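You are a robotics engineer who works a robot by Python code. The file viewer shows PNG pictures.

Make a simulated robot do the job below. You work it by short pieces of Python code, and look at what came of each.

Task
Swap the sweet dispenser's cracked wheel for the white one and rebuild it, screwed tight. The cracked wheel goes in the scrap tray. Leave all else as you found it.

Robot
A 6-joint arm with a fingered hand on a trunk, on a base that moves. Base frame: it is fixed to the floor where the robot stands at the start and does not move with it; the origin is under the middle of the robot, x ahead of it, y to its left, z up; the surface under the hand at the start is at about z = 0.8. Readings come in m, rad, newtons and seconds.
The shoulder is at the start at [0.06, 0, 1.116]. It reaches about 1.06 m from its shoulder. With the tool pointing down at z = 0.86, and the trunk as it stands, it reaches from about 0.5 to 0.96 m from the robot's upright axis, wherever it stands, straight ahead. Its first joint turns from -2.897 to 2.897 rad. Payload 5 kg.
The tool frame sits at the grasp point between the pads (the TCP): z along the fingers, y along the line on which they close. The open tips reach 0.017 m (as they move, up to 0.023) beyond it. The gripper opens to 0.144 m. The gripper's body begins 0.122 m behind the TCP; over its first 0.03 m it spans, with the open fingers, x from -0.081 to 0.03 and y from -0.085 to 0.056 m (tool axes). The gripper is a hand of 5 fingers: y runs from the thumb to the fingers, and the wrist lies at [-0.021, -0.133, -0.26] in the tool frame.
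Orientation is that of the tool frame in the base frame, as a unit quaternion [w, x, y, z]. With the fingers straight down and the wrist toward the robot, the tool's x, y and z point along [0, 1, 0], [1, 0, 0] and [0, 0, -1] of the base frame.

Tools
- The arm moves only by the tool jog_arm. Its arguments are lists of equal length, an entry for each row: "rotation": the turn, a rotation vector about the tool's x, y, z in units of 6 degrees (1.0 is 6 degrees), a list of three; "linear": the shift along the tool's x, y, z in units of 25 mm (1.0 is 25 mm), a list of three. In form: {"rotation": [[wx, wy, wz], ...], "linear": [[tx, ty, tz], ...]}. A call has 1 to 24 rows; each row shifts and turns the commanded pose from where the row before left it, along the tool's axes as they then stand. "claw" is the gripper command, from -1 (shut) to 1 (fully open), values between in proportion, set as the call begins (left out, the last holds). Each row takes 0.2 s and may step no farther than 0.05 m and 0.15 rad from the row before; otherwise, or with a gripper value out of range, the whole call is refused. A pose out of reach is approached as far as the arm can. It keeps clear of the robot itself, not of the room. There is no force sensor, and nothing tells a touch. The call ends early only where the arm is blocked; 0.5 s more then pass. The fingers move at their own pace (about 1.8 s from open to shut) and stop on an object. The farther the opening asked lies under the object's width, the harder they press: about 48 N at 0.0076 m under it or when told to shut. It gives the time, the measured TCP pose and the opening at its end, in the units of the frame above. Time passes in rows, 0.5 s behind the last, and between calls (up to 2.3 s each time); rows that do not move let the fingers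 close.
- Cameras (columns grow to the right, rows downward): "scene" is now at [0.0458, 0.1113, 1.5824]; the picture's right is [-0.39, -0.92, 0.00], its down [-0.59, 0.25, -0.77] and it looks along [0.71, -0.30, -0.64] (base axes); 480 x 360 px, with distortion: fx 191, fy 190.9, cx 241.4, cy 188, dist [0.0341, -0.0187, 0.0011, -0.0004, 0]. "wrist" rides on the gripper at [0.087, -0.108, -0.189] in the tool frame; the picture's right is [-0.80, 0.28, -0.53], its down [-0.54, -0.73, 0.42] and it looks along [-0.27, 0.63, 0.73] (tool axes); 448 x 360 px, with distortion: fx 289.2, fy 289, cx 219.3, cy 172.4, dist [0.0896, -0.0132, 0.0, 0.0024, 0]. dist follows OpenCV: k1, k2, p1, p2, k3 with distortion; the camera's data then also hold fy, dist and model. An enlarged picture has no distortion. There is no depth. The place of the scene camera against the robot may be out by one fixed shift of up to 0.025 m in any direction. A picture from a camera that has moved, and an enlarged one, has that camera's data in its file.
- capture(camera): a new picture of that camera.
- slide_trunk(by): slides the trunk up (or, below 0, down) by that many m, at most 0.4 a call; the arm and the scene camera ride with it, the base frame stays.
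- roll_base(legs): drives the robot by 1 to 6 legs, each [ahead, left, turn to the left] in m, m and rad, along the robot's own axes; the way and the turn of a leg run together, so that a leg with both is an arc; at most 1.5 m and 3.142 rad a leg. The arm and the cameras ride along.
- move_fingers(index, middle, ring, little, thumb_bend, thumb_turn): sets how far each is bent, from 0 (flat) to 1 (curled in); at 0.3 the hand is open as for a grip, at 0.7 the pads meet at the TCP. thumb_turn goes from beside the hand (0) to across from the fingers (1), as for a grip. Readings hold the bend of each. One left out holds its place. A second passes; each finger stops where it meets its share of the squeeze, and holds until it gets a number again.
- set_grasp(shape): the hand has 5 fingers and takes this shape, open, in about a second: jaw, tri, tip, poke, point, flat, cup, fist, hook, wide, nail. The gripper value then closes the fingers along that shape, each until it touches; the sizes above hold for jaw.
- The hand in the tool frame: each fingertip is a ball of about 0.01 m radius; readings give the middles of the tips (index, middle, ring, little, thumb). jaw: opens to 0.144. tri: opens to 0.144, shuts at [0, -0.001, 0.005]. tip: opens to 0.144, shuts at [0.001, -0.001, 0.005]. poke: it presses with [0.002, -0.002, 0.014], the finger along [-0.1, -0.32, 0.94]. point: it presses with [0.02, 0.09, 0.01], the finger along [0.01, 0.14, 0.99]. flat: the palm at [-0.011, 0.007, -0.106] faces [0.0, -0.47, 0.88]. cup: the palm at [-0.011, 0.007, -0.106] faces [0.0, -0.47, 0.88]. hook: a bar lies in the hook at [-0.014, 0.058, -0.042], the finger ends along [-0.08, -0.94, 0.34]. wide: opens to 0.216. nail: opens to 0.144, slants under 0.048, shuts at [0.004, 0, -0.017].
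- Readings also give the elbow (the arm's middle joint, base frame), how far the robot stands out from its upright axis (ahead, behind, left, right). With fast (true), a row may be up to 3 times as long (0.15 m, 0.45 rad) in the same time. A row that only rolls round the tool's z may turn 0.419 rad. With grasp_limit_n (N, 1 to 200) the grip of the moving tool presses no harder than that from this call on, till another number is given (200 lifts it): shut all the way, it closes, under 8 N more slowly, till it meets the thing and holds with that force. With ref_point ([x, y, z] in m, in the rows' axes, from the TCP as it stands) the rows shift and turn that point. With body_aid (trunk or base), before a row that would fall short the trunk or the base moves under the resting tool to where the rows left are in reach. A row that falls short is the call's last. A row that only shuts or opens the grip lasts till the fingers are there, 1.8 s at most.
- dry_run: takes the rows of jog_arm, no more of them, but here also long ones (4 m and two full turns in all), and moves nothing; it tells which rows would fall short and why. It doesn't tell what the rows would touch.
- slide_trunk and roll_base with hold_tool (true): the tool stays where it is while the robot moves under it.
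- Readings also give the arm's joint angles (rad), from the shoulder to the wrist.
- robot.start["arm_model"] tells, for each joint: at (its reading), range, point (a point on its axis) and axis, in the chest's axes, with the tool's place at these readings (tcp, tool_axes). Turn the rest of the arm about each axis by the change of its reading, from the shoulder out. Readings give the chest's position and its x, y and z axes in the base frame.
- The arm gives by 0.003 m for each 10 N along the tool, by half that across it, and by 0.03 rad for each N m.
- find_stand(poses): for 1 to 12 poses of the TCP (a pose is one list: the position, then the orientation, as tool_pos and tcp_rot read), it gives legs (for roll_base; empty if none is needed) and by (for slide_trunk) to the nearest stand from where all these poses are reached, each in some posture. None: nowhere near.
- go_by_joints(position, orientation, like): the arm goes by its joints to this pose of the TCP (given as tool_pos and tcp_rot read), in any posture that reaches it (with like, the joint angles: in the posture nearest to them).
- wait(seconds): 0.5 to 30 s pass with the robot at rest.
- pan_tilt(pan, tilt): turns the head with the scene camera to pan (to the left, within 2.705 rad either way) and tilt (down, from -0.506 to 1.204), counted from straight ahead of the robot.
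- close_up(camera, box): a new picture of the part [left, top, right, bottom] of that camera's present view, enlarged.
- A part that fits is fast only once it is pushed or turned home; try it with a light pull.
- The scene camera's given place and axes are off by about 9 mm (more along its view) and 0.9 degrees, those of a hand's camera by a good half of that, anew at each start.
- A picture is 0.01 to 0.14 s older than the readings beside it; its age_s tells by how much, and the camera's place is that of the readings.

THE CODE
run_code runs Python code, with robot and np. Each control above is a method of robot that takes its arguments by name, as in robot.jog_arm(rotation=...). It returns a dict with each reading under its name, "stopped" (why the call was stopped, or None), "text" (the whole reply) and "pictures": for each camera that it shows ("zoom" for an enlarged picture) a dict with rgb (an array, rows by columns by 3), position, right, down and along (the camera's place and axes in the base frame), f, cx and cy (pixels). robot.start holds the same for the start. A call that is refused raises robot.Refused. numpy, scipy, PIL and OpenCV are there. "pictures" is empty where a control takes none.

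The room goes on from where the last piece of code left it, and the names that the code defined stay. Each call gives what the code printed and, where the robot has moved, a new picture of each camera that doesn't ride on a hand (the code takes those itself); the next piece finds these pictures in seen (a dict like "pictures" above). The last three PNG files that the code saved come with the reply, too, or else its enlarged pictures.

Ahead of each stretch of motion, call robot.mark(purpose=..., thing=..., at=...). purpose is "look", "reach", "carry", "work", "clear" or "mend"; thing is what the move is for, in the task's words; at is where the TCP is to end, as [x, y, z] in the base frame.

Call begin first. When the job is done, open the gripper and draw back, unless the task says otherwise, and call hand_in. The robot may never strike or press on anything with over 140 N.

Request:
begin()

```text
The code runs in /workdir/runs/start0.
t: 0.0
tool_pos: [0.5444, -0.137, 1.2199]
tcp_rot: [0.0, 0.708, 0.706, 0.0]
width: 0.1439
shape: jaw
bend: [0.3, 0.3, 0.3, 0.3, 0.3, 0.97]
fingertips: [[0.0092, 0.0815, 0.0052], [-0.0159, 0.082, 0.006], [-0.0388, 0.083, 0.0002], [-0.0611, 0.08, -0.0261], [-0.0003, -0.0835, 0.0028]]
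joint angles: [0.424, -0.188, 0.0, 1.833, 0.026, 1.077, -0.831]
elbow: [0.0363, 0.0117, 1.4694]
trunk travel left (down, up): [-0.525, 0.065]
robot x, y, heading: [0.001, -0.0002, -0.005]
stands out: [0.652, 0.319, 0.319, 0.319]
chest position: [0.0012, -0.0001, 1.1158]
chest axes: [[1.0, 0.0, -0.0005], [0.0, 1.0, -0.0001], [0.0005, 0.0001, 1.0]]
head pan, tilt: [-0.401, 0.696]
at 0 s; pictures: scene
```

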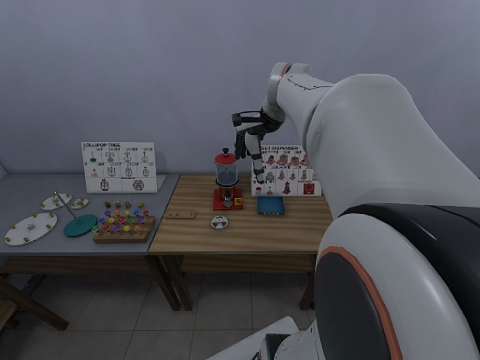

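```python
import pprint
pprint.pprint({k:v for k,v in robot.start.items() if k not in('pictures','text')})
from PIL import Image
def save(p,name,scale=1):
    im=Image.fromarray(p['rgb'])
    if scale!=1: im=im.resize((int(im.width*scale),int(im.height*scale)),Image.LANCZOS)
    im.save(name)
r=robot.close_up(camera='scene',box=[190,135,270,240])
print(r['text']); 
z1=r['pictures']['zoom']; print({k:v for k,v in z1.items() if k!='rgb'}, z1['rgb'].shape)
save(z1,'a.png')
r=robot.close_up(camera='scene',box=[245,138,325,200]); save(r['pictures']['zoom'],'b.png')
r=robot.capture(camera='wrist'); save(r['pictures']['wrist'],'c.png',2)
print({k:v for k,v in r['pictures']['wrist'].items() if k!='rgb'})
```

```text
{'arm_model': {'at': [0.42377,
                      -0.18815,
                      0.0,
                      1.83207,
                      0.02583,
                      1.07687,
                      -0.83165],
               'axis': [[0.0005, 0.0001, -1.0],
                        [0.4112, 0.9116, 0.0003],
                        [0.0, 0.0, 0.0],
                        [0.4112, 0.9116, 0.0003],
                        [0.9092, -0.4101, -0.0726],
                        [0.8121, 0.5833, -0.0138],
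                        [0.6024, 0.0, -0.7982]],
               'point': [[0.0595, -0.0001, -0.1714],
                         [0.0595, -0.0001, 0.0003],
                         [0.0413, 0.0081, 0.1045],
                         [0.034, 0.0113, 0.3551],
                         [0.156, -0.0437, 0.3846],
                         [0.4096, -0.1581, 0.3643],
                         [0.4518, -0.1581, 0.3084]],
               'range': [[-2.86234, 2.86234],
                         [-1.46608, 2.05949],
                         [0.0, 0.0],
                         [0.03491, 2.56563],
                         [-2.86234, 2.86234],
                         [-2.86234, 2.86234],
                         [-3.00197, 3.00197]],
               'slides': [False, False, False, False, False, False, False],
               'tcp': [0.5431, -0.1369, 0.1042],
               'tool_axes': [[0.0001, 1.0, 0.0],
                             [1.0, -0.0001, 0.0007],
                             [0.0007, 0.0, -1.0]]},
 'bend': [0.3, 0.3, 0.3, 0.3, 0.3, 0.97],
 'chest axes': [[1.0, 0.0, -0.0005],
                [0.0, 1.0, -0.0001],
                [0.0005, 0.0001, 1.0]],
 'chest position': [0.0012, -0.0001, 1.1158],
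 'elbow': [0.0363, 0.0117, 1.4694],
 'fingertips': [[0.0092, 0.0815, 0.0052],
                [-0.0159, 0.082, 0.006],
                [-0.0388, 0.083, 0.0002],
                [-0.0611, 0.08, -0.0261],
                [-0.0003, -0.0835, 0.0028]],
 'head pan, tilt': [-0.401, 0.696],
 'joint angles': [0.424, -0.188, 0.0, 1.833, 0.026, 1.077, -0.831],
 'robot x, y, heading': [0.001, -0.0002, -0.005],
 'shape': 'jaw',
 'stands out': [0.652, 0.319, 0.319, 0.319],
 'stopped': None,
 't': 0.0,
 'tcp_rot': [0.0, 0.708, 0.706, 0.0],
 'tool_pos': [0.5444, -0.137, 1.2199],
 'trunk travel left (down, up)': [-0.525, 0.065],
 'width': 0.1439}
3.42 times; it has an f, cx and cy of its own
{'position': array([0.0458, 0.1113, 1.5824]), 'right': array([-3.909e-01, -9.204e-01,  3.000e-04]), 'down': array([-0.5905,  0.2506, -0.7671]), 'along': array([ 0.706 , -0.3   , -0.6415]), 'f': 653.0, 'cx': 278.5, 'cy': 180.9, 'age_s': 0.039} (358, 480, 3)
{'position': array([ 0.4363, -0.049 ,  1.4062]), 'right': array([ 0.2848, -0.7962,  0.5338]), 'down': array([-0.7245, -0.5434, -0.424 ]), 'along': array([ 0.6277, -0.266 , -0.7316]), 'f': 289.2, 'cx': 219.3, 'cy': 172.4, 'fy': 289.0, 'dist': array([ 0.0896, -0.0132,  0.    ,  0.0024,  0.    ]), 'model': 'radial', 'age_s': 0.029}
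at 0 s; pictures: a.png, b.png, c.png
```

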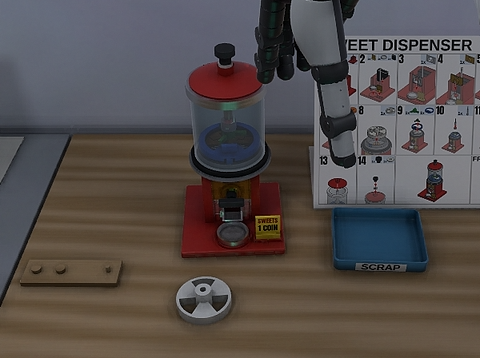

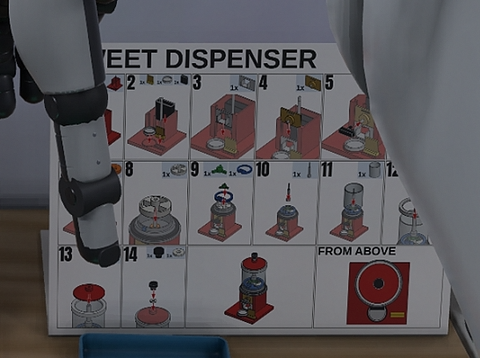

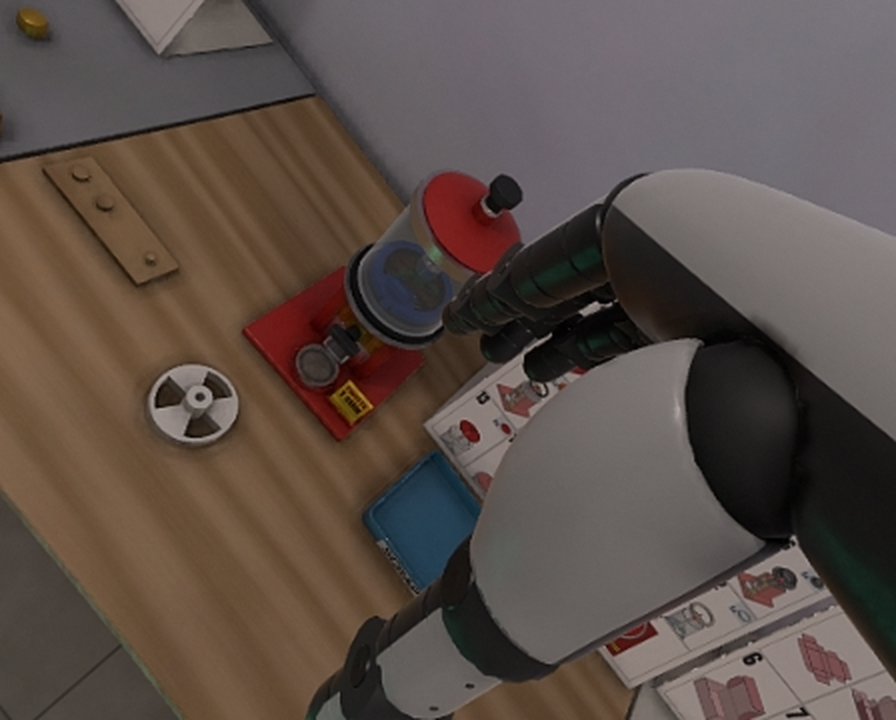

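```python
r=robot.close_up(camera='scene',box=[250,140,330,200]); save(r['pictures']['zoom'],'a.png',3); print(r['text'])
r=robot.close_up(camera='scene',box=[187,145,267,205]); save(r['pictures']['zoom'],'b.png',2.5); print(r['text'])
r=robot.close_up(camera='wrist',box=[150,75,275,175]); save(r['pictures']['zoom'],'c.png',2.5); print(r['text'])
```

```text
5.97 times; it has an f, cx and cy of its own
5.98 times; it has an f, cx and cy of its own
3.60 times; it has an f, cx and cy of its own
at 0 s; pictures: a.png, b.png, c.png
```

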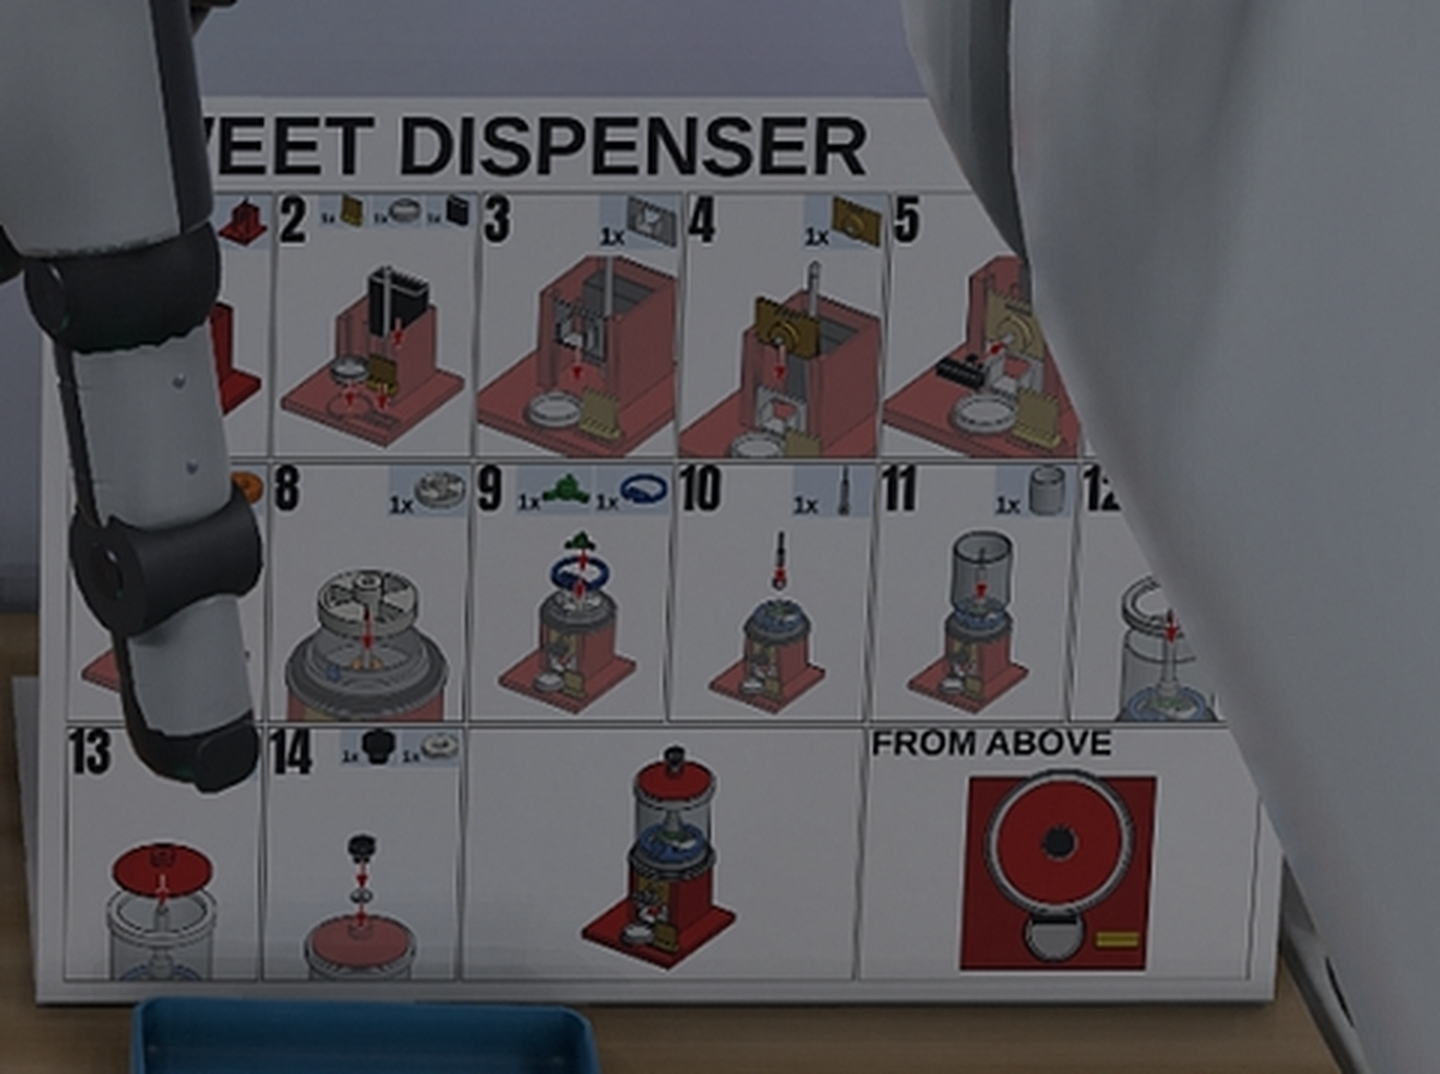

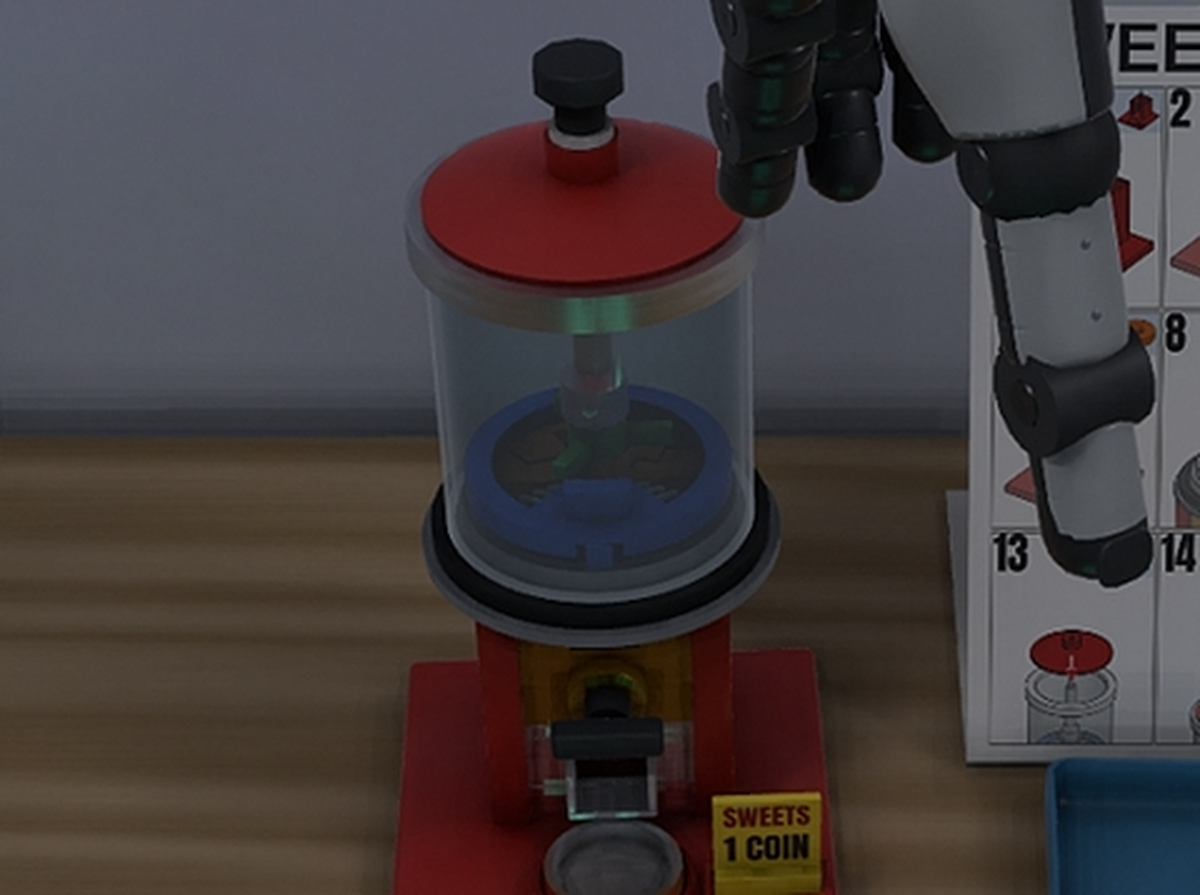

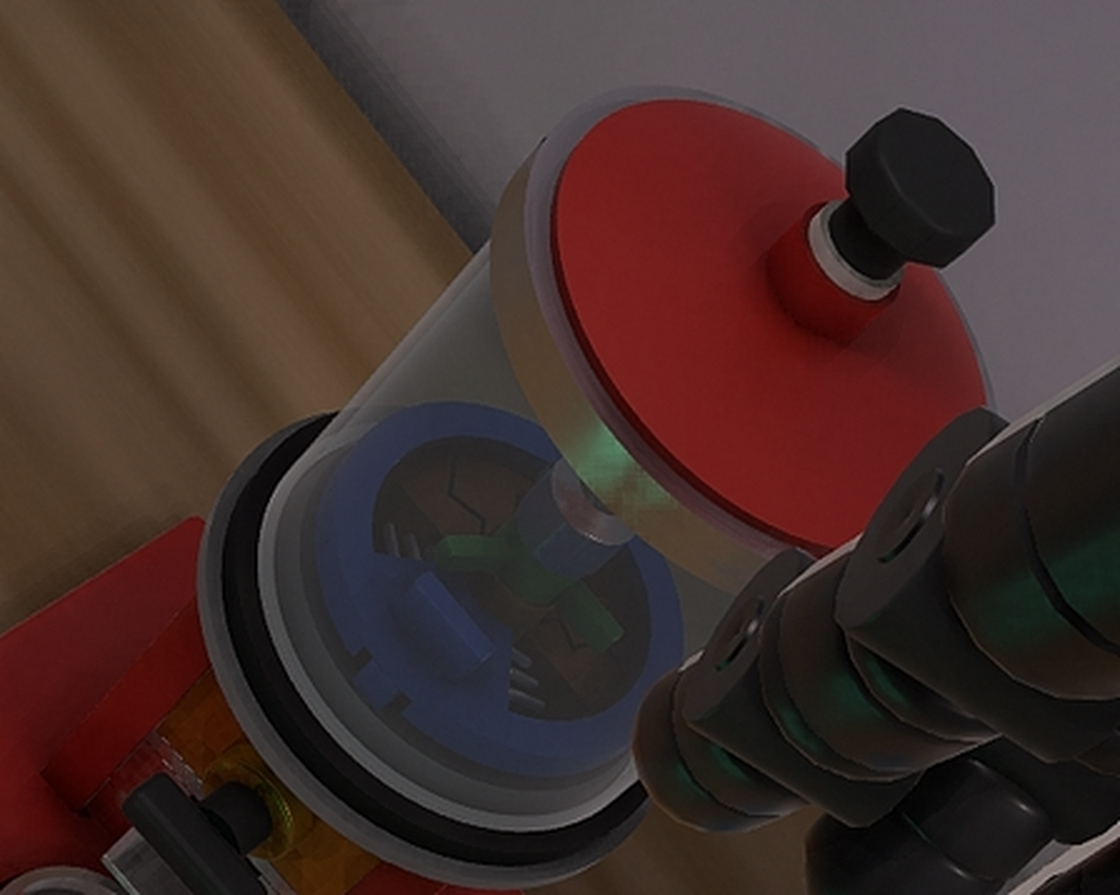

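```python
def zoom(cam,box,name,scale=2.5,gain=1.0):
    r=robot.close_up(camera=cam,box=[int(b) for b in box]); p=r['pictures']['zoom']
    im=np.clip(p['rgb'].astype(float)*gain,0,255).astype(np.uint8)
    I=Image.fromarray(im); I=I.resize((int(I.width*scale),int(I.height*scale)),Image.BICUBIC); I.save(name)
    return p
p=zoom('scene',[262,164,298,191],'a.png',2.5,1.7)
p=zoom('scene',[285,160,321,187],'b.png',2.5,1.7)
p=zoom('scene',[160,195,240,240],'c.png',2.5,1.5)
```

```text
at 0 s; pictures: a.png, b.png, c.png
```

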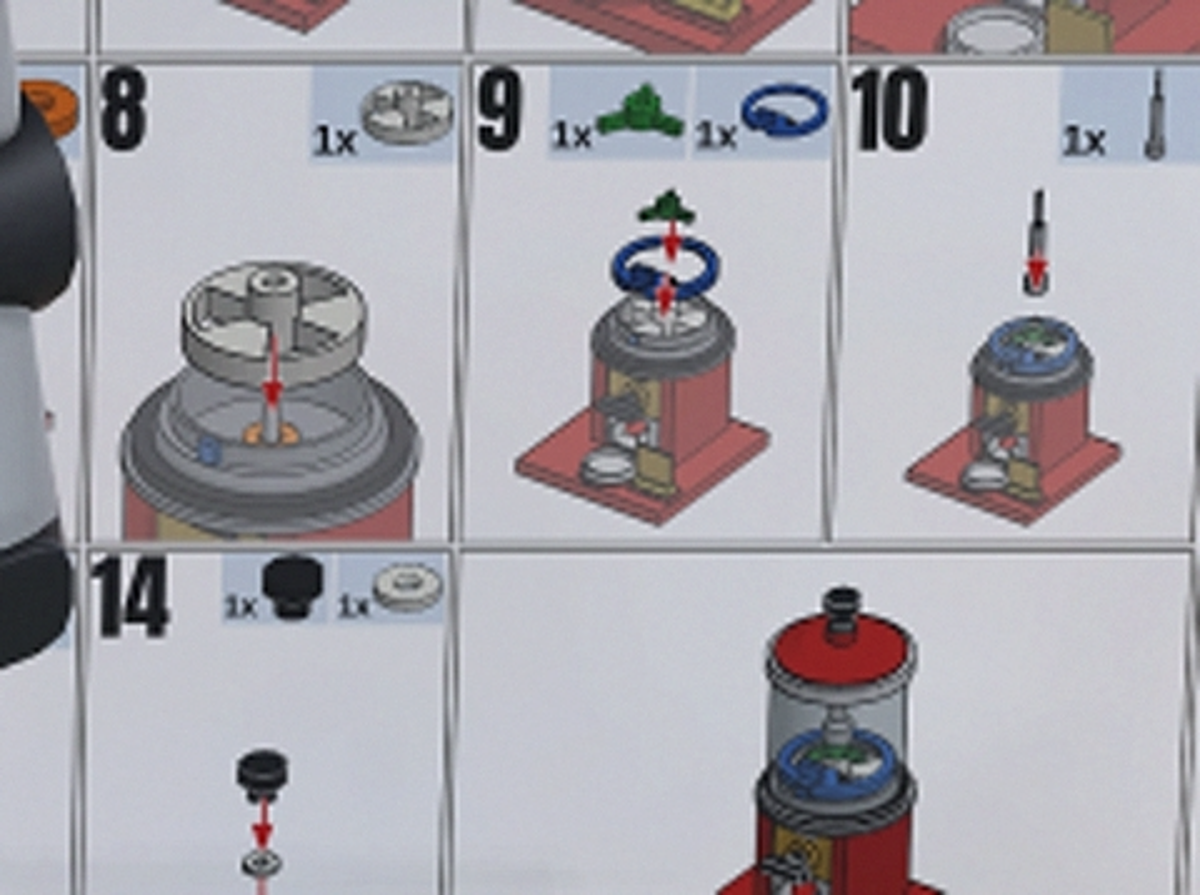

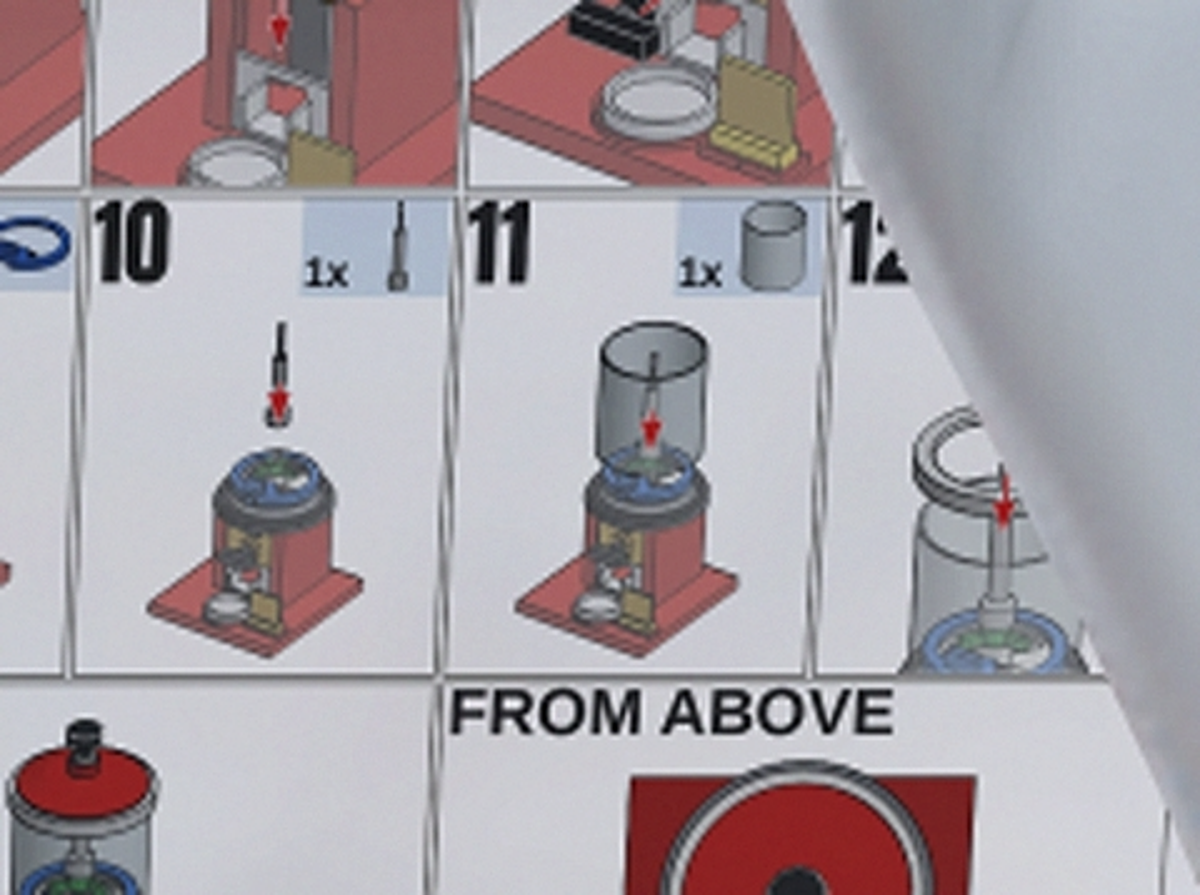

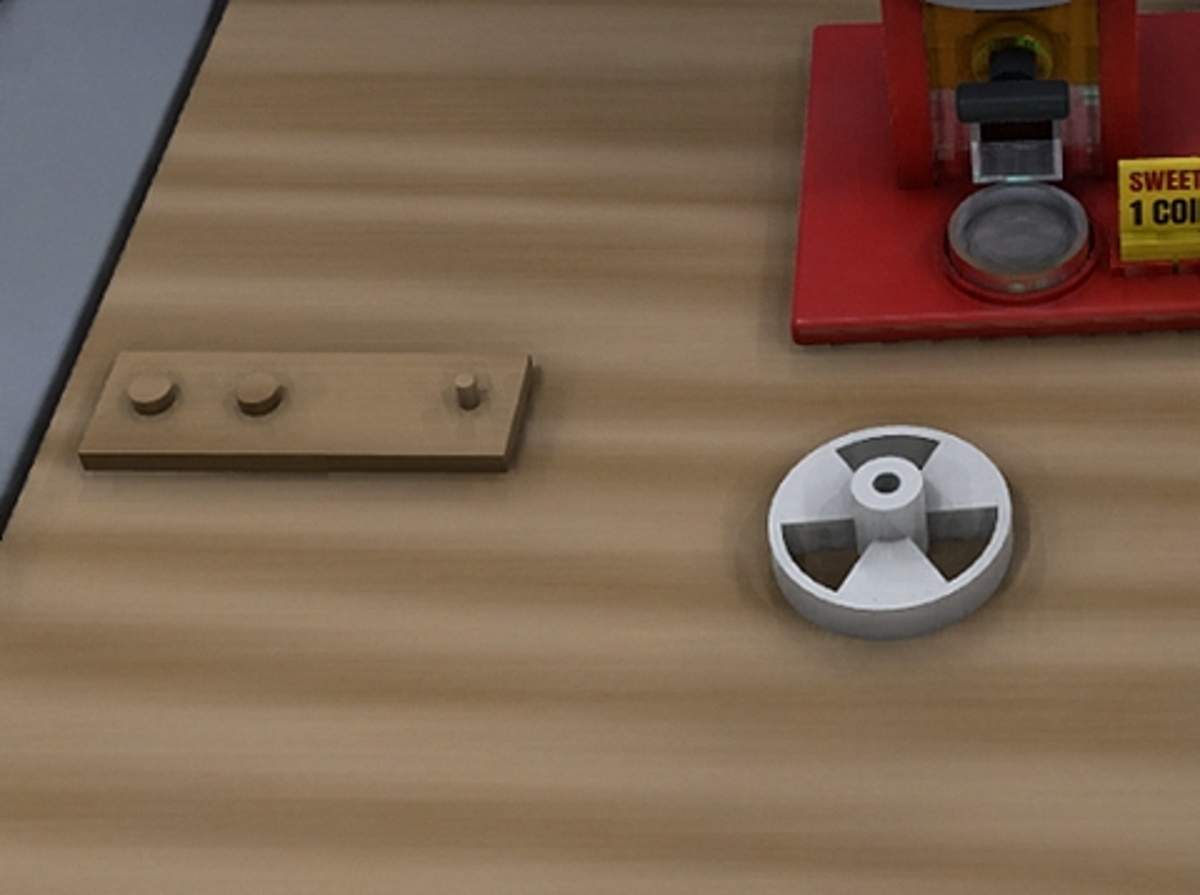

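```python
import cv2, pickle, os
from scipy.spatial.transform import Rotation as Rot
from scipy.optimize import least_squares
np.set_printoptions(precision=4,suppress=True,linewidth=160)
def camR(p):
    R=np.array([p['right'],p['down'],p['along']],float).T
    u,s,vt=np.linalg.svd(R); return u@vt
def Kd(p):
    K=np.array([[p['f'],0,p['cx']],[0,p.get('fy',p['f']),p['cy']],[0,0,1.]]); d=np.array(p.get('dist',np.zeros(5)),float); return K,d
def ray(p,uv):
    K,d=Kd(p); n=cv2.undistortPoints(np.array([[uv]],float),K,d)[0,0]
    v=camR(p)@np.array([n[0],n[1],1]); return np.array(p['position'],float),v/np.linalg.norm(v)
def proj(p,X):
    K,d=Kd(p); X=np.atleast_2d(X); Xc=(X-np.array(p['position']))@camR(p)
    return cv2.projectPoints(Xc.astype(float),np.zeros(3),np.zeros(3),K,d)[0][:,0]
def onz(p,uv,z):
    o,v=ray(p,uv); return o+v*(z-o[2])/v[2]
def tri(obs):
    A=np.zeros((3,3));b=np.zeros(3);rs=[ray(p,uv) for p,uv in obs]
    for o,v in rs:
        M=np.eye(3)-np.outer(v,v);A+=M;b+=M@o
    X=np.linalg.solve(A,b)
    return X,[float(np.linalg.norm(np.cross(X-o,v))) for o,v in rs]
S0=robot.capture(camera='scene')['pictures']['scene']; W0=robot.capture(camera='wrist')['pictures']['wrist']
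Zs1=zoom('scene',[187,145,267,205],'a.png',2.5,1.5)
Zs2=zoom('scene',[160,195,240,240],'b.png',2.5,1.5)
Zw1=zoom('wrist',[150,75,275,175],'c.png',2.5,1.5)
print('knob top',tri([(Zs1,(578/2.5,62/2.5)),(Zw1,(933/2.5,172/2.5))]))
print('wheel hub top',tri([(Zs2,(886/2.5,483/2.5)),(W0,(200/2,397/2))]))
print('peg top',tri([(Zs2,(466/2.5,379/2.5)),(W0,(152/2,258/2))]))
print('stub1',tri([(Zs2,(151/2.5,386/2.5)),(W0,(81/2,174/2))]))
print('stub2',tri([(Zs2,(258/2.5,385/2.5)),(W0,(105/2,203/2))]))
print('base corner',tri([(Zs2,(793/2.5,322/2.5)),(W0,(245/2,330/2))]))
for n,uv in dict(tFL=(148,253),tBL=(180,175),tFR=(320,253),trayFL=(258,212),trayFR=(285,212),trayBL=(257,197),trayBR=(282,197),postL=(251,196),postR=(321,195)).items(): print(n,onz(S0,uv,0.8))
```

```text
knob top (array([ 0.9712, -0.1844,  1.0594]), [0.0009139083101712339, 0.0009139083101711814])
wheel hub top (array([ 0.711 , -0.043 ,  0.7994]), [0.0001992508966200967, 0.00019925089661998832])
peg top (array([0.832 , 0.0838, 0.7872]), [0.0016344923078065894, 0.001634492307806711])
stub1 (array([0.8762, 0.1928, 0.7866]), [0.002595643609076298, 0.002595643609076371])
stub2 (array([0.8608, 0.156 , 0.7866]), [0.002351401247365518, 0.0023514012473653725])
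base corner (array([ 0.8254, -0.0403,  0.7724]), [8.135598141118376e-05, 8.135598141122205e-05])
tFL [0.6513 0.3109 0.8   ]
tBL [1.2024 0.0817 0.8   ]
tFR [ 0.3476 -0.4025  0.8   ]
trayFL [ 0.6798 -0.2583  0.8   ]
trayFR [ 0.6217 -0.396   0.8   ]
trayBL [ 0.792  -0.3083  0.8   ]
trayBR [ 0.7332 -0.4472  0.8   ]
postL [ 0.8143 -0.2787  0.8   ]
postR [ 0.6566 -0.6751  0.8   ]
at 0 s; pictures: a.png, b.png, c.png
```

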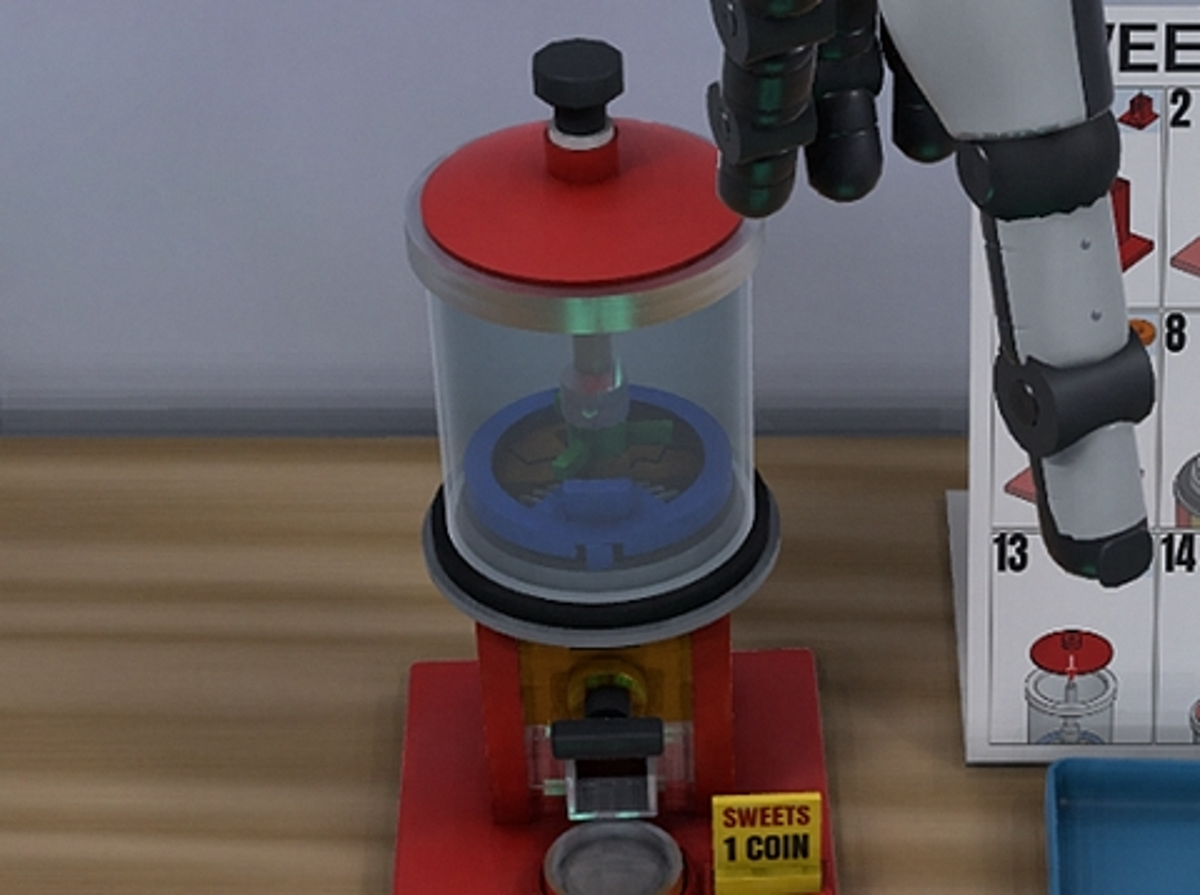

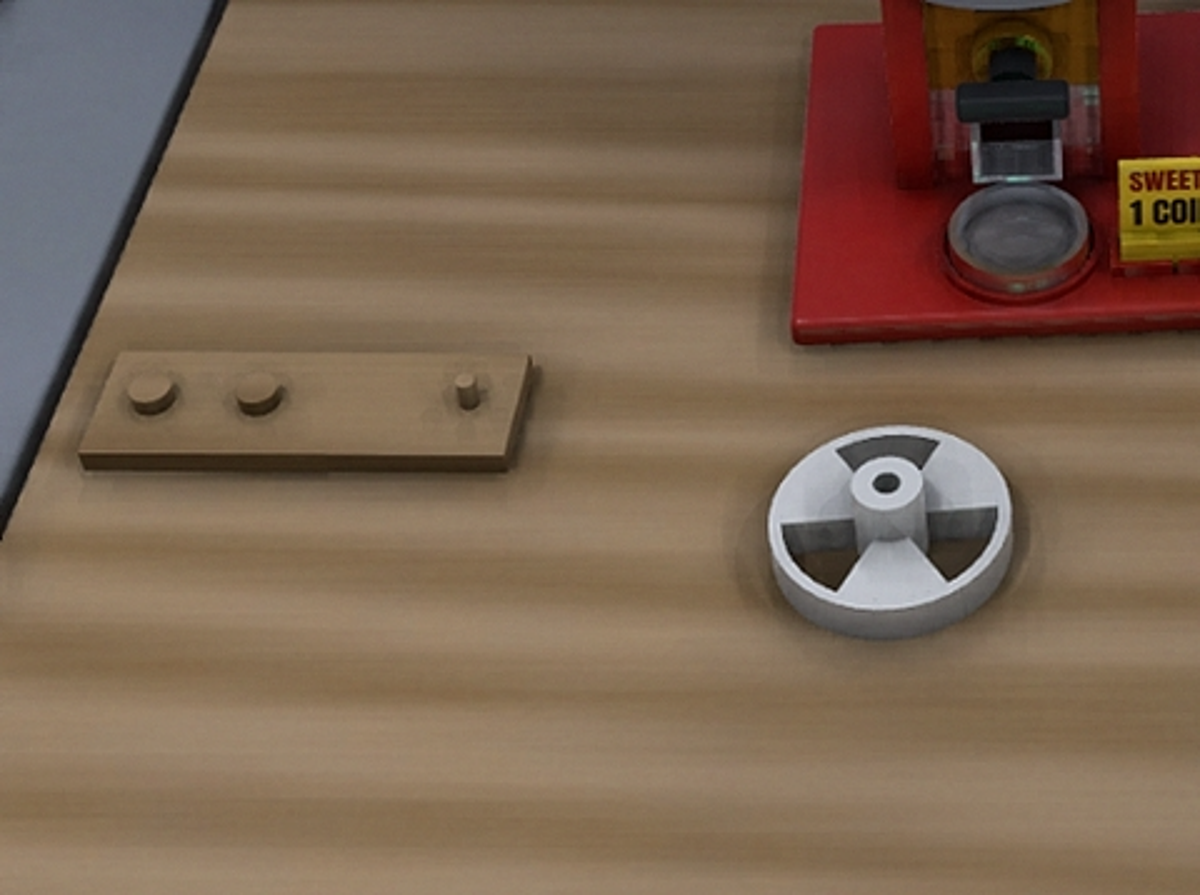

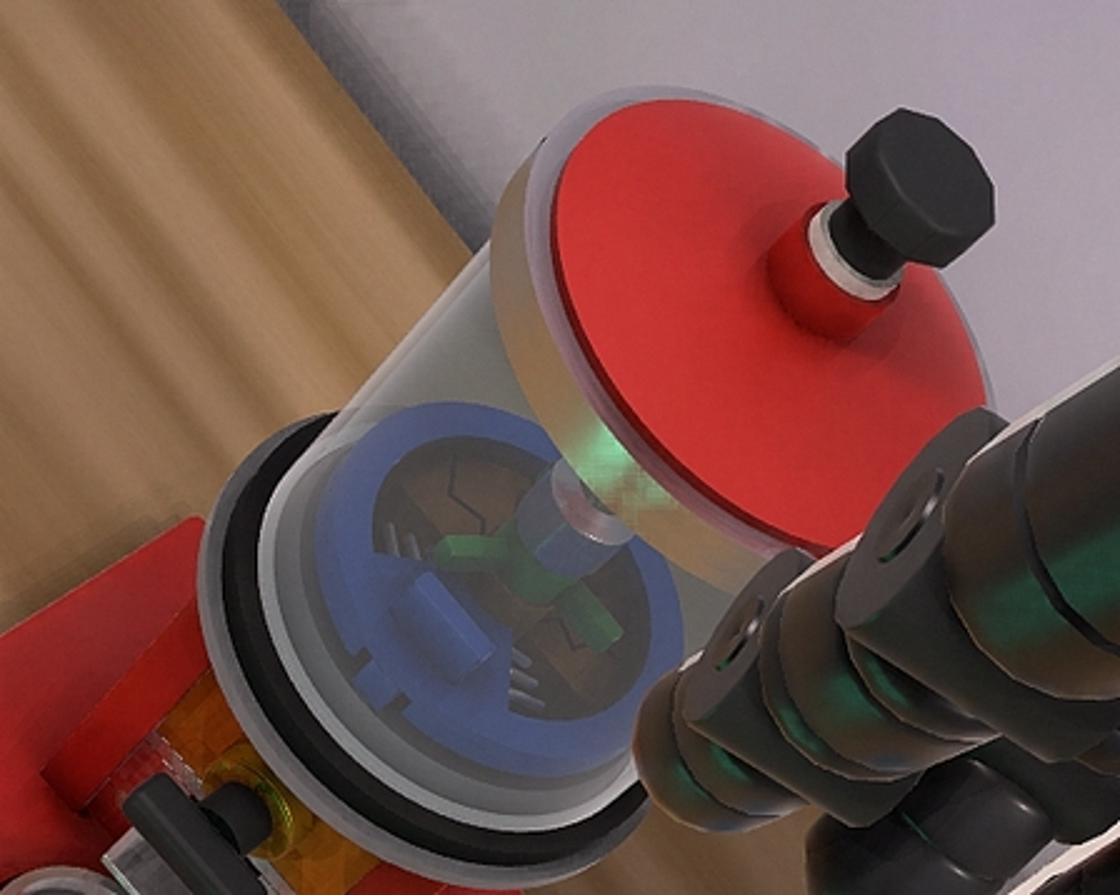

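```python
AM=robot.start['arm_model']
q0=np.array(AM['at']); AX=np.array(AM['axis']); PT=np.array(AM['point']); RG=np.array(AM['range'])
TCP0=np.array(AM['tcp']); TR0=np.array(AM['tool_axes']).T
IDX=[0,1,3,4,5,6]
def fk(q,pts=False):
    R=np.eye(3);t=np.zeros(3);P=[]
    for i in IDX:
        P.append(R@PT[i]+t)
        Ri=Rot.from_rotvec(AX[i]/np.linalg.norm(AX[i])*(q[i]-q0[i])).as_matrix()
        ti=PT[i]-Ri@PT[i]
        t=R@ti+t;R=R@Ri
    if pts: return R@TCP0+t,R@TR0,np.array(P)
    return R@TCP0+t,R@TR0
def Rdown(yaw):
    c,s=np.cos(yaw),np.sin(yaw)
    return np.array([[-s,c,0],[c,s,0],[0,0,-1.]]).T
def ik(p,R,qs):
    def f(x):
        q=np.array(qs,float);q[IDX]=x;pp,RR=fk(q)
        return np.r_[pp-p,0.3*Rot.from_matrix(RR@R.T).as_rotvec()]
    x0=np.clip(np.array(qs)[IDX],RG[IDX,0]+1e-3,RG[IDX,1]-1e-3)
    s=least_squares(f,x0,bounds=(RG[IDX,0],RG[IDX,1]))
    q=np.array(qs,float);q[IDX]=s.x;return q,np.linalg.norm(s.fun)
print(fk(q0,True))
for d in (0.72,0.80):
  for z in (1.05,):
    print('dist',d,'z',z)
    for sgn in (1,-1):
        q=q0.copy()
        for yd in range(0,sgn*200,sgn*20):
            q,e=ik(np.array([d,0,z-1.116]),Rdown(np.radians(yd)),q)
            print(yd,q,round(e,4))
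            if e>0.01: break
```

```text
(array([ 0.5431, -0.1369,  0.1042]), array([[ 0.0001,  1.    ,  0.0007],
       [ 1.    , -0.0001,  0.    ],
       [ 0.    ,  0.0007, -1.    ]]), array([[ 0.0595, -0.0001, -0.1714],
       [ 0.0595, -0.0001,  0.0003],
       [ 0.034 ,  0.0113,  0.3551],
       [ 0.156 , -0.0437,  0.3846],
       [ 0.4096, -0.1581,  0.3643],
       [ 0.4518, -0.1581,  0.3084]]))
dist 0.72 z 1.05
0 [ 0.0401  0.2885  0.      1.7094 -0.0976  0.5786 -0.224 ] 0.0
20 [ 0.1201  0.3389  0.      1.6402  0.2931  0.7288 -0.9736] 0.0
40 [ 0.1763  0.4339  0.      1.5044  0.3793  1.0132 -1.4905] 0.0
60 [ 0.203   0.5628  0.      1.3101  0.3009  1.3446 -1.8818] 0.0
80 [ 0.2021  0.7196  0.      1.0598  0.1334  1.7065 -2.2393] 0.0
100 [ 0.1791  0.9141  0.      0.731  -0.1283  2.1322 -2.6364] 0.0
120 [ 0.1331  0.9858  0.      0.6046 -0.3653  2.379  -3.002 ] 0.0241
0 [ 0.0401  0.2885  0.      1.7094 -0.0976  0.5786 -0.224 ] 0.0
-20 [-0.0487  0.2912  0.      1.7059 -0.6118  0.6758  0.5223] 0.0
-40 [-0.1269  0.3463  0.      1.6299 -0.9071  0.9439  0.9519] 0.0
-60 [-0.1803  0.4451  0.      1.4881 -1.0515  1.2701  1.1741] 0.0
-80 [-0.2042  0.5768  0.      1.2884 -1.1467  1.6185  1.2906] 0.0
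-100 [-0.2009  0.7364  0.      1.0324 -1.2557  1.9969  1.3286] 0.0
-120 [-0.1761  0.937   0.      0.6913 -1.4811  2.48    1.2236] 0.0
-140 [-0.1372  1.0194  0.      0.5483 -1.6811  2.8623  1.1771] 0.0187
dist 0.8 z 1.05
0 [ 0.0349  0.5103  0.      1.3907 -0.1412  0.6918 -0.237 ] 0.0
20 [ 0.1048  0.5656  0.      1.3058  0.1936  0.8361 -0.9083] 0.0
40 [ 0.155   0.6766  0.      1.1299  0.2782  1.1287 -1.4092] 0.0
60 [ 0.1801  0.8506  0.      0.8404  0.1956  1.5088 -1.8044] 0.0
80 [ 0.1814  1.2073  0.      0.205  -0.0565  2.0856 -2.1909] 0.0052
100 [ 0.1666  1.2114  0.      0.2051 -0.1923  2.289  -2.6018] 0.0373
0 [ 0.0349  0.5103  0.      1.3907 -0.1412  0.6918 -0.237 ] 0.0
-20 [-0.0423  0.5131  0.      1.3864 -0.5813  0.7784  0.4185] 0.0
-40 [-0.1108  0.5739  0.      1.293  -0.8741  1.0395  0.8215] 0.0
-60 [-0.1587  0.6903  0.      1.1078 -1.0496  1.3847  1.0223] 0.0
-80 [-0.1812  0.8724  0.      0.8032 -1.211   1.8009  1.0761] 0.0
-100 [-0.1809  1.208   0.      0.2052 -1.5688  2.4241  0.8378] 0.0083
-120 [-0.1645  1.2115  0.      0.2052 -1.6972  2.6798  0.9415] 0.0402
at 0 s; pictures: none, as the robot has not moved
```

```python
p=zoom('scene',[120,210,360,360],'a.png',2.2,2.0)
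save(S0,'b.png',2.5)
p=zoom('wrist',[280,260,448,360],'c.png',2.2,1.5)
```

```text
at 0 s; pictures: a.png, b.png, c.png
```

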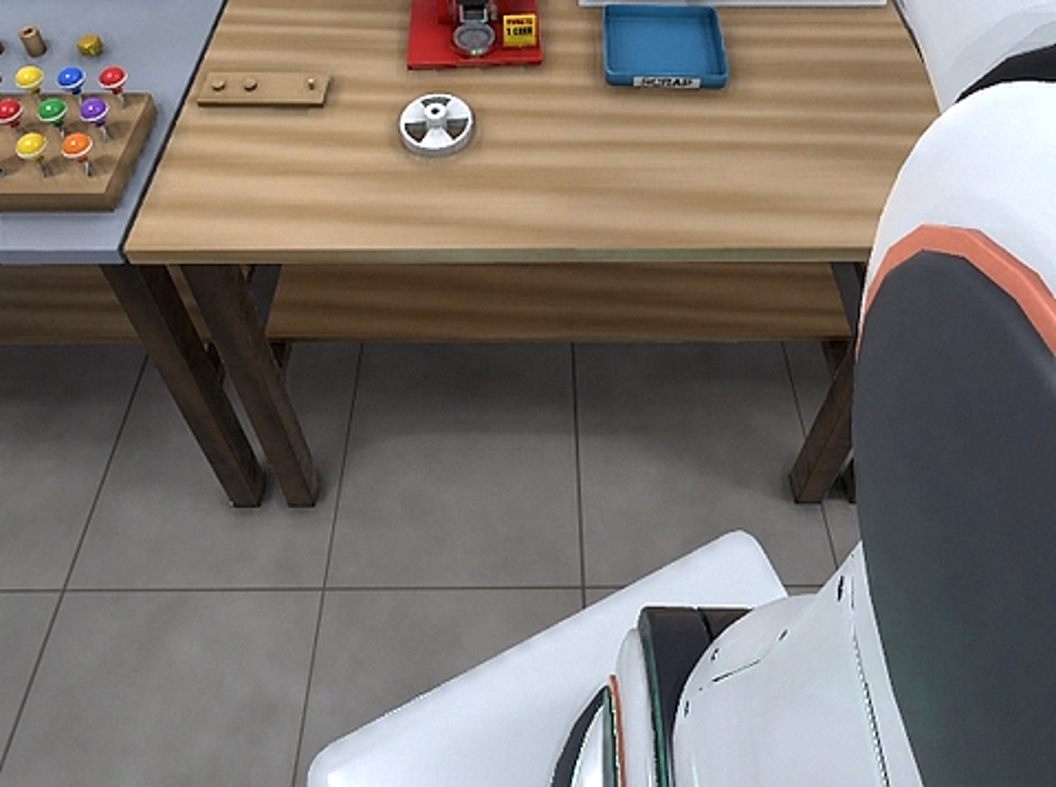

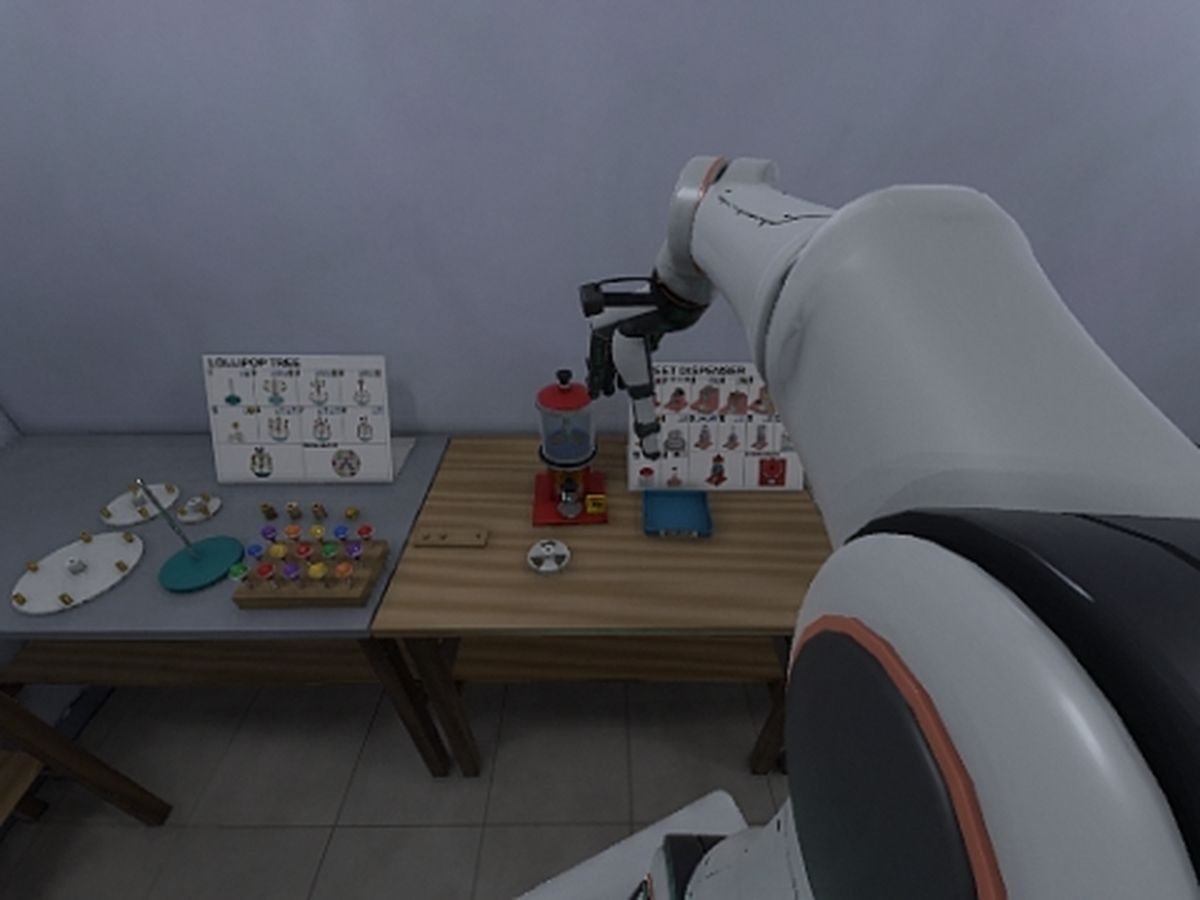

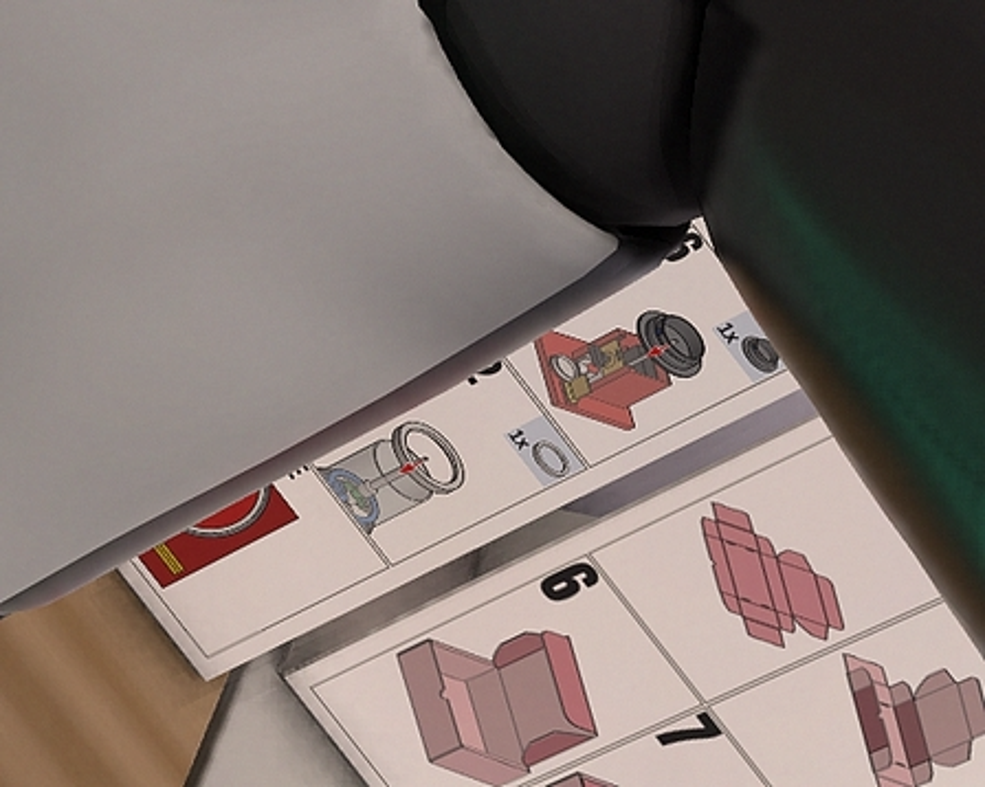

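```python
TH=-0.401
Rt=Rot.from_euler('z',TH).as_matrix()
def toT(X): return Rt.T@np.array(X)
def frT(X): return Rt@np.array(X,float)
for n,uv in dict(legL_l=(462,776),legL_r=(479,776),legR_l=(751,773),legR_r=(768,773)).items(): print(n,toT(onz(S0,np.array(uv)/2.5,0.0)))
for z in (0.77,0.8):
  print('z',z)
  for n,uv in dict(tFL=(372,628),tBL=(451,438),tFR=(797,627),trayFL=(644,528),trayFR=(711,528),trayBL=(644,493),trayBR=(705,493),postL=(629,490),postR=(803,488),baseFL=(533,526),baseFR=(607,524),baseBL=(535,477),wheel=(548,560),brdL=(414,547),brdR=(486,547),brdBR=(488,532)).items(): print(n,toT(onz(S0,np.array(uv)/2.5,z)))
for z in (0.2,0.3):
  for n,uv in dict(basecorner=(724,790)).items(): print(n,onz(S0,np.array(uv)/2.5,z))
for z in (0.15,0.25,.4): print('shelf',toT(onz(S0,np.array((600,680))/2.5,z)))
print('wallfloor?',toT(onz(S0,np.array((600,680))/2.5,0)))
```

```text
legL_l [0.5072 0.53   0.    ]
legL_r [0.5068 0.4808 0.    ]
legR_l [ 0.5141 -0.3107  0.    ]
legR_r [ 0.5143 -0.3602  0.    ]
z 0.77
tFL [0.5061 0.5563 0.77  ]
tBL [1.1139 0.5574 0.77  ]
tFR [ 0.507  -0.2466  0.77  ]
trayFL [0.7609 0.0259 0.77  ]
trayFR [ 0.7611 -0.1289  0.77  ]
trayBL [0.8803 0.0181 0.77  ]
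trayBR [ 0.8804 -0.1346  0.77  ]
postL [0.8914 0.0552 0.77  ]
postR [ 0.8995 -0.3845  0.77  ]
baseFL [0.7675 0.2834 0.77  ]
baseFR [0.7736 0.1115 0.77  ]
baseBL [0.9419 0.2979 0.77  ]
wheel [0.6671 0.2396 0.77  ]
brdL [0.705  0.5388 0.77  ]
brdR [0.7042 0.3802 0.77  ]
brdBR [0.749  0.3841 0.77  ]
z 0.8
tFL [0.4873 0.5402 0.8   ]
tBL [1.0728 0.5413 0.8   ]
tFR [ 0.4882 -0.233   0.8   ]
trayFL [0.7328 0.0294 0.8   ]
trayFR [ 0.733  -0.1197  0.8   ]
trayBL [0.8477 0.0218 0.8   ]
trayBR [ 0.8478 -0.1252  0.8   ]
postL [0.8585 0.0576 0.8   ]
postR [ 0.8662 -0.3659  0.8   ]
baseFL [0.7391 0.2774 0.8   ]
baseFR [0.745  0.1118 0.8   ]
baseBL [0.907  0.2914 0.8   ]
wheel [0.6424 0.2352 0.8   ]
brdL [0.679  0.5233 0.8   ]
brdR [0.6781 0.3706 0.8   ]
brdBR [0.7213 0.3744 0.8   ]
basecorner [ 0.3085 -0.3265  0.2   ]
basecorner [ 0.2895 -0.2949  0.3   ]
shelf [0.7128 0.1301 0.15  ]
shelf [0.663  0.1294 0.25  ]
shelf [0.5882 0.1284 0.4   ]
wallfloor? [0.7876 0.1311 0.    ]
at 0 s; pictures: none, as the robot has not moved
```

```python
LOG={}
def tiles(cam,boxes):
    return [robot.close_up(camera=cam,box=[int(v) for v in b])['pictures']['zoom'] for b in boxes]
LOG['s0']=dict(full=S0,z=tiles('scene',[[187,145,267,205],[160,185,240,245],[235,175,315,235],[245,140,325,200]]))
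LOG['w0']=dict(full=W0,z=tiles('wrist',[[190,75,265,135],[160,110,235,170],[115,155,190,225],[60,172,135,232],[18,75,98,145],[175,215,250,300]]),pose=(robot.start['tool_pos'],robot.start['tcp_rot']))
d=frT([0.18,0.10,0])[:2]-np.array([0.001,0]); th=-0.401
c,s=np.cos(-th/2),np.sin(-th/2); al=np.array([[c,-s],[s,c]])@d/(np.sin(th/2)/(th/2))
print(al)
robot.mark(purpose='reach',thing='sweet dispenser',at=list(frT([0.724,-0.037,1.22])))
r=robot.roll_base(legs=[[float(al[0]),float(al[1]),th]]); print(r['text'])
r=robot.pan_tilt(pan=0.05,tilt=0.8); print(r['text'])
last=r
```

```text
[0.1966 0.0624]
t: 1.9
tool_pos: [0.6539, -0.3132, 1.2194]
tcp_rot: [0.0, 0.833, 0.554, 0.0]
width: 0.1439
shape: jaw
bend: [0.3, 0.3, 0.3, 0.3, 0.3, 0.97]
fingertips: [[0.0092, 0.0815, 0.0052], [-0.0159, 0.082, 0.006], [-0.0388, 0.083, 0.0002], [-0.0611, 0.08, -0.0261], [-0.0003, -0.0835, 0.0028]]
joint angles: [0.422, -0.187, 0.0, 1.831, 0.024, 1.079, -0.829]
elbow: [0.2416, 0.0184, 1.4743]
trunk travel left (down, up): [-0.525, 0.065]
robot x, y, heading: [0.2024, 0.0229, -0.395]
stands out: [0.653, 0.319, 0.319, 0.319]
chest position: [0.2049, 0.0222, 1.1151]
chest axes: [[0.9218, -0.3877, -0.0006], [0.3877, 0.9218, -0.0001], [0.0006, -0.0002, 1.0]]
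head pan, tilt: [-0.401, 0.696]
t: 3.2
tool_pos: [0.6539, -0.3129, 1.2196]
tcp_rot: [0.001, 0.833, 0.554, 0.001]
width: 0.1439
shape: jaw
bend: [0.3, 0.3, 0.3, 0.3, 0.3, 0.97]
fingertips: [[0.0092, 0.0815, 0.0052], [-0.0159, 0.082, 0.006], [-0.0388, 0.083, 0.0002], [-0.0611, 0.08, -0.0261], [-0.0003, -0.0835, 0.0028]]
joint angles: [0.422, -0.187, 0.0, 1.831, 0.024, 1.077, -0.829]
elbow: [0.2416, 0.0184, 1.4743]
trunk travel left (down, up): [-0.525, 0.065]
robot x, y, heading: [0.2025, 0.0229, -0.395]
stands out: [0.652, 0.319, 0.319, 0.319]
chest position: [0.2048, 0.0223, 1.1152]
chest axes: [[0.922, -0.3873, -0.0005], [0.3873, 0.922, -0.0001], [0.0005, -0.0001, 1.0]]
head pan, tilt: [0.049, 0.799]
at 3 s; pictures: scene, 025_zoom.png, 026_zoom.png, 027_zoom.png
```

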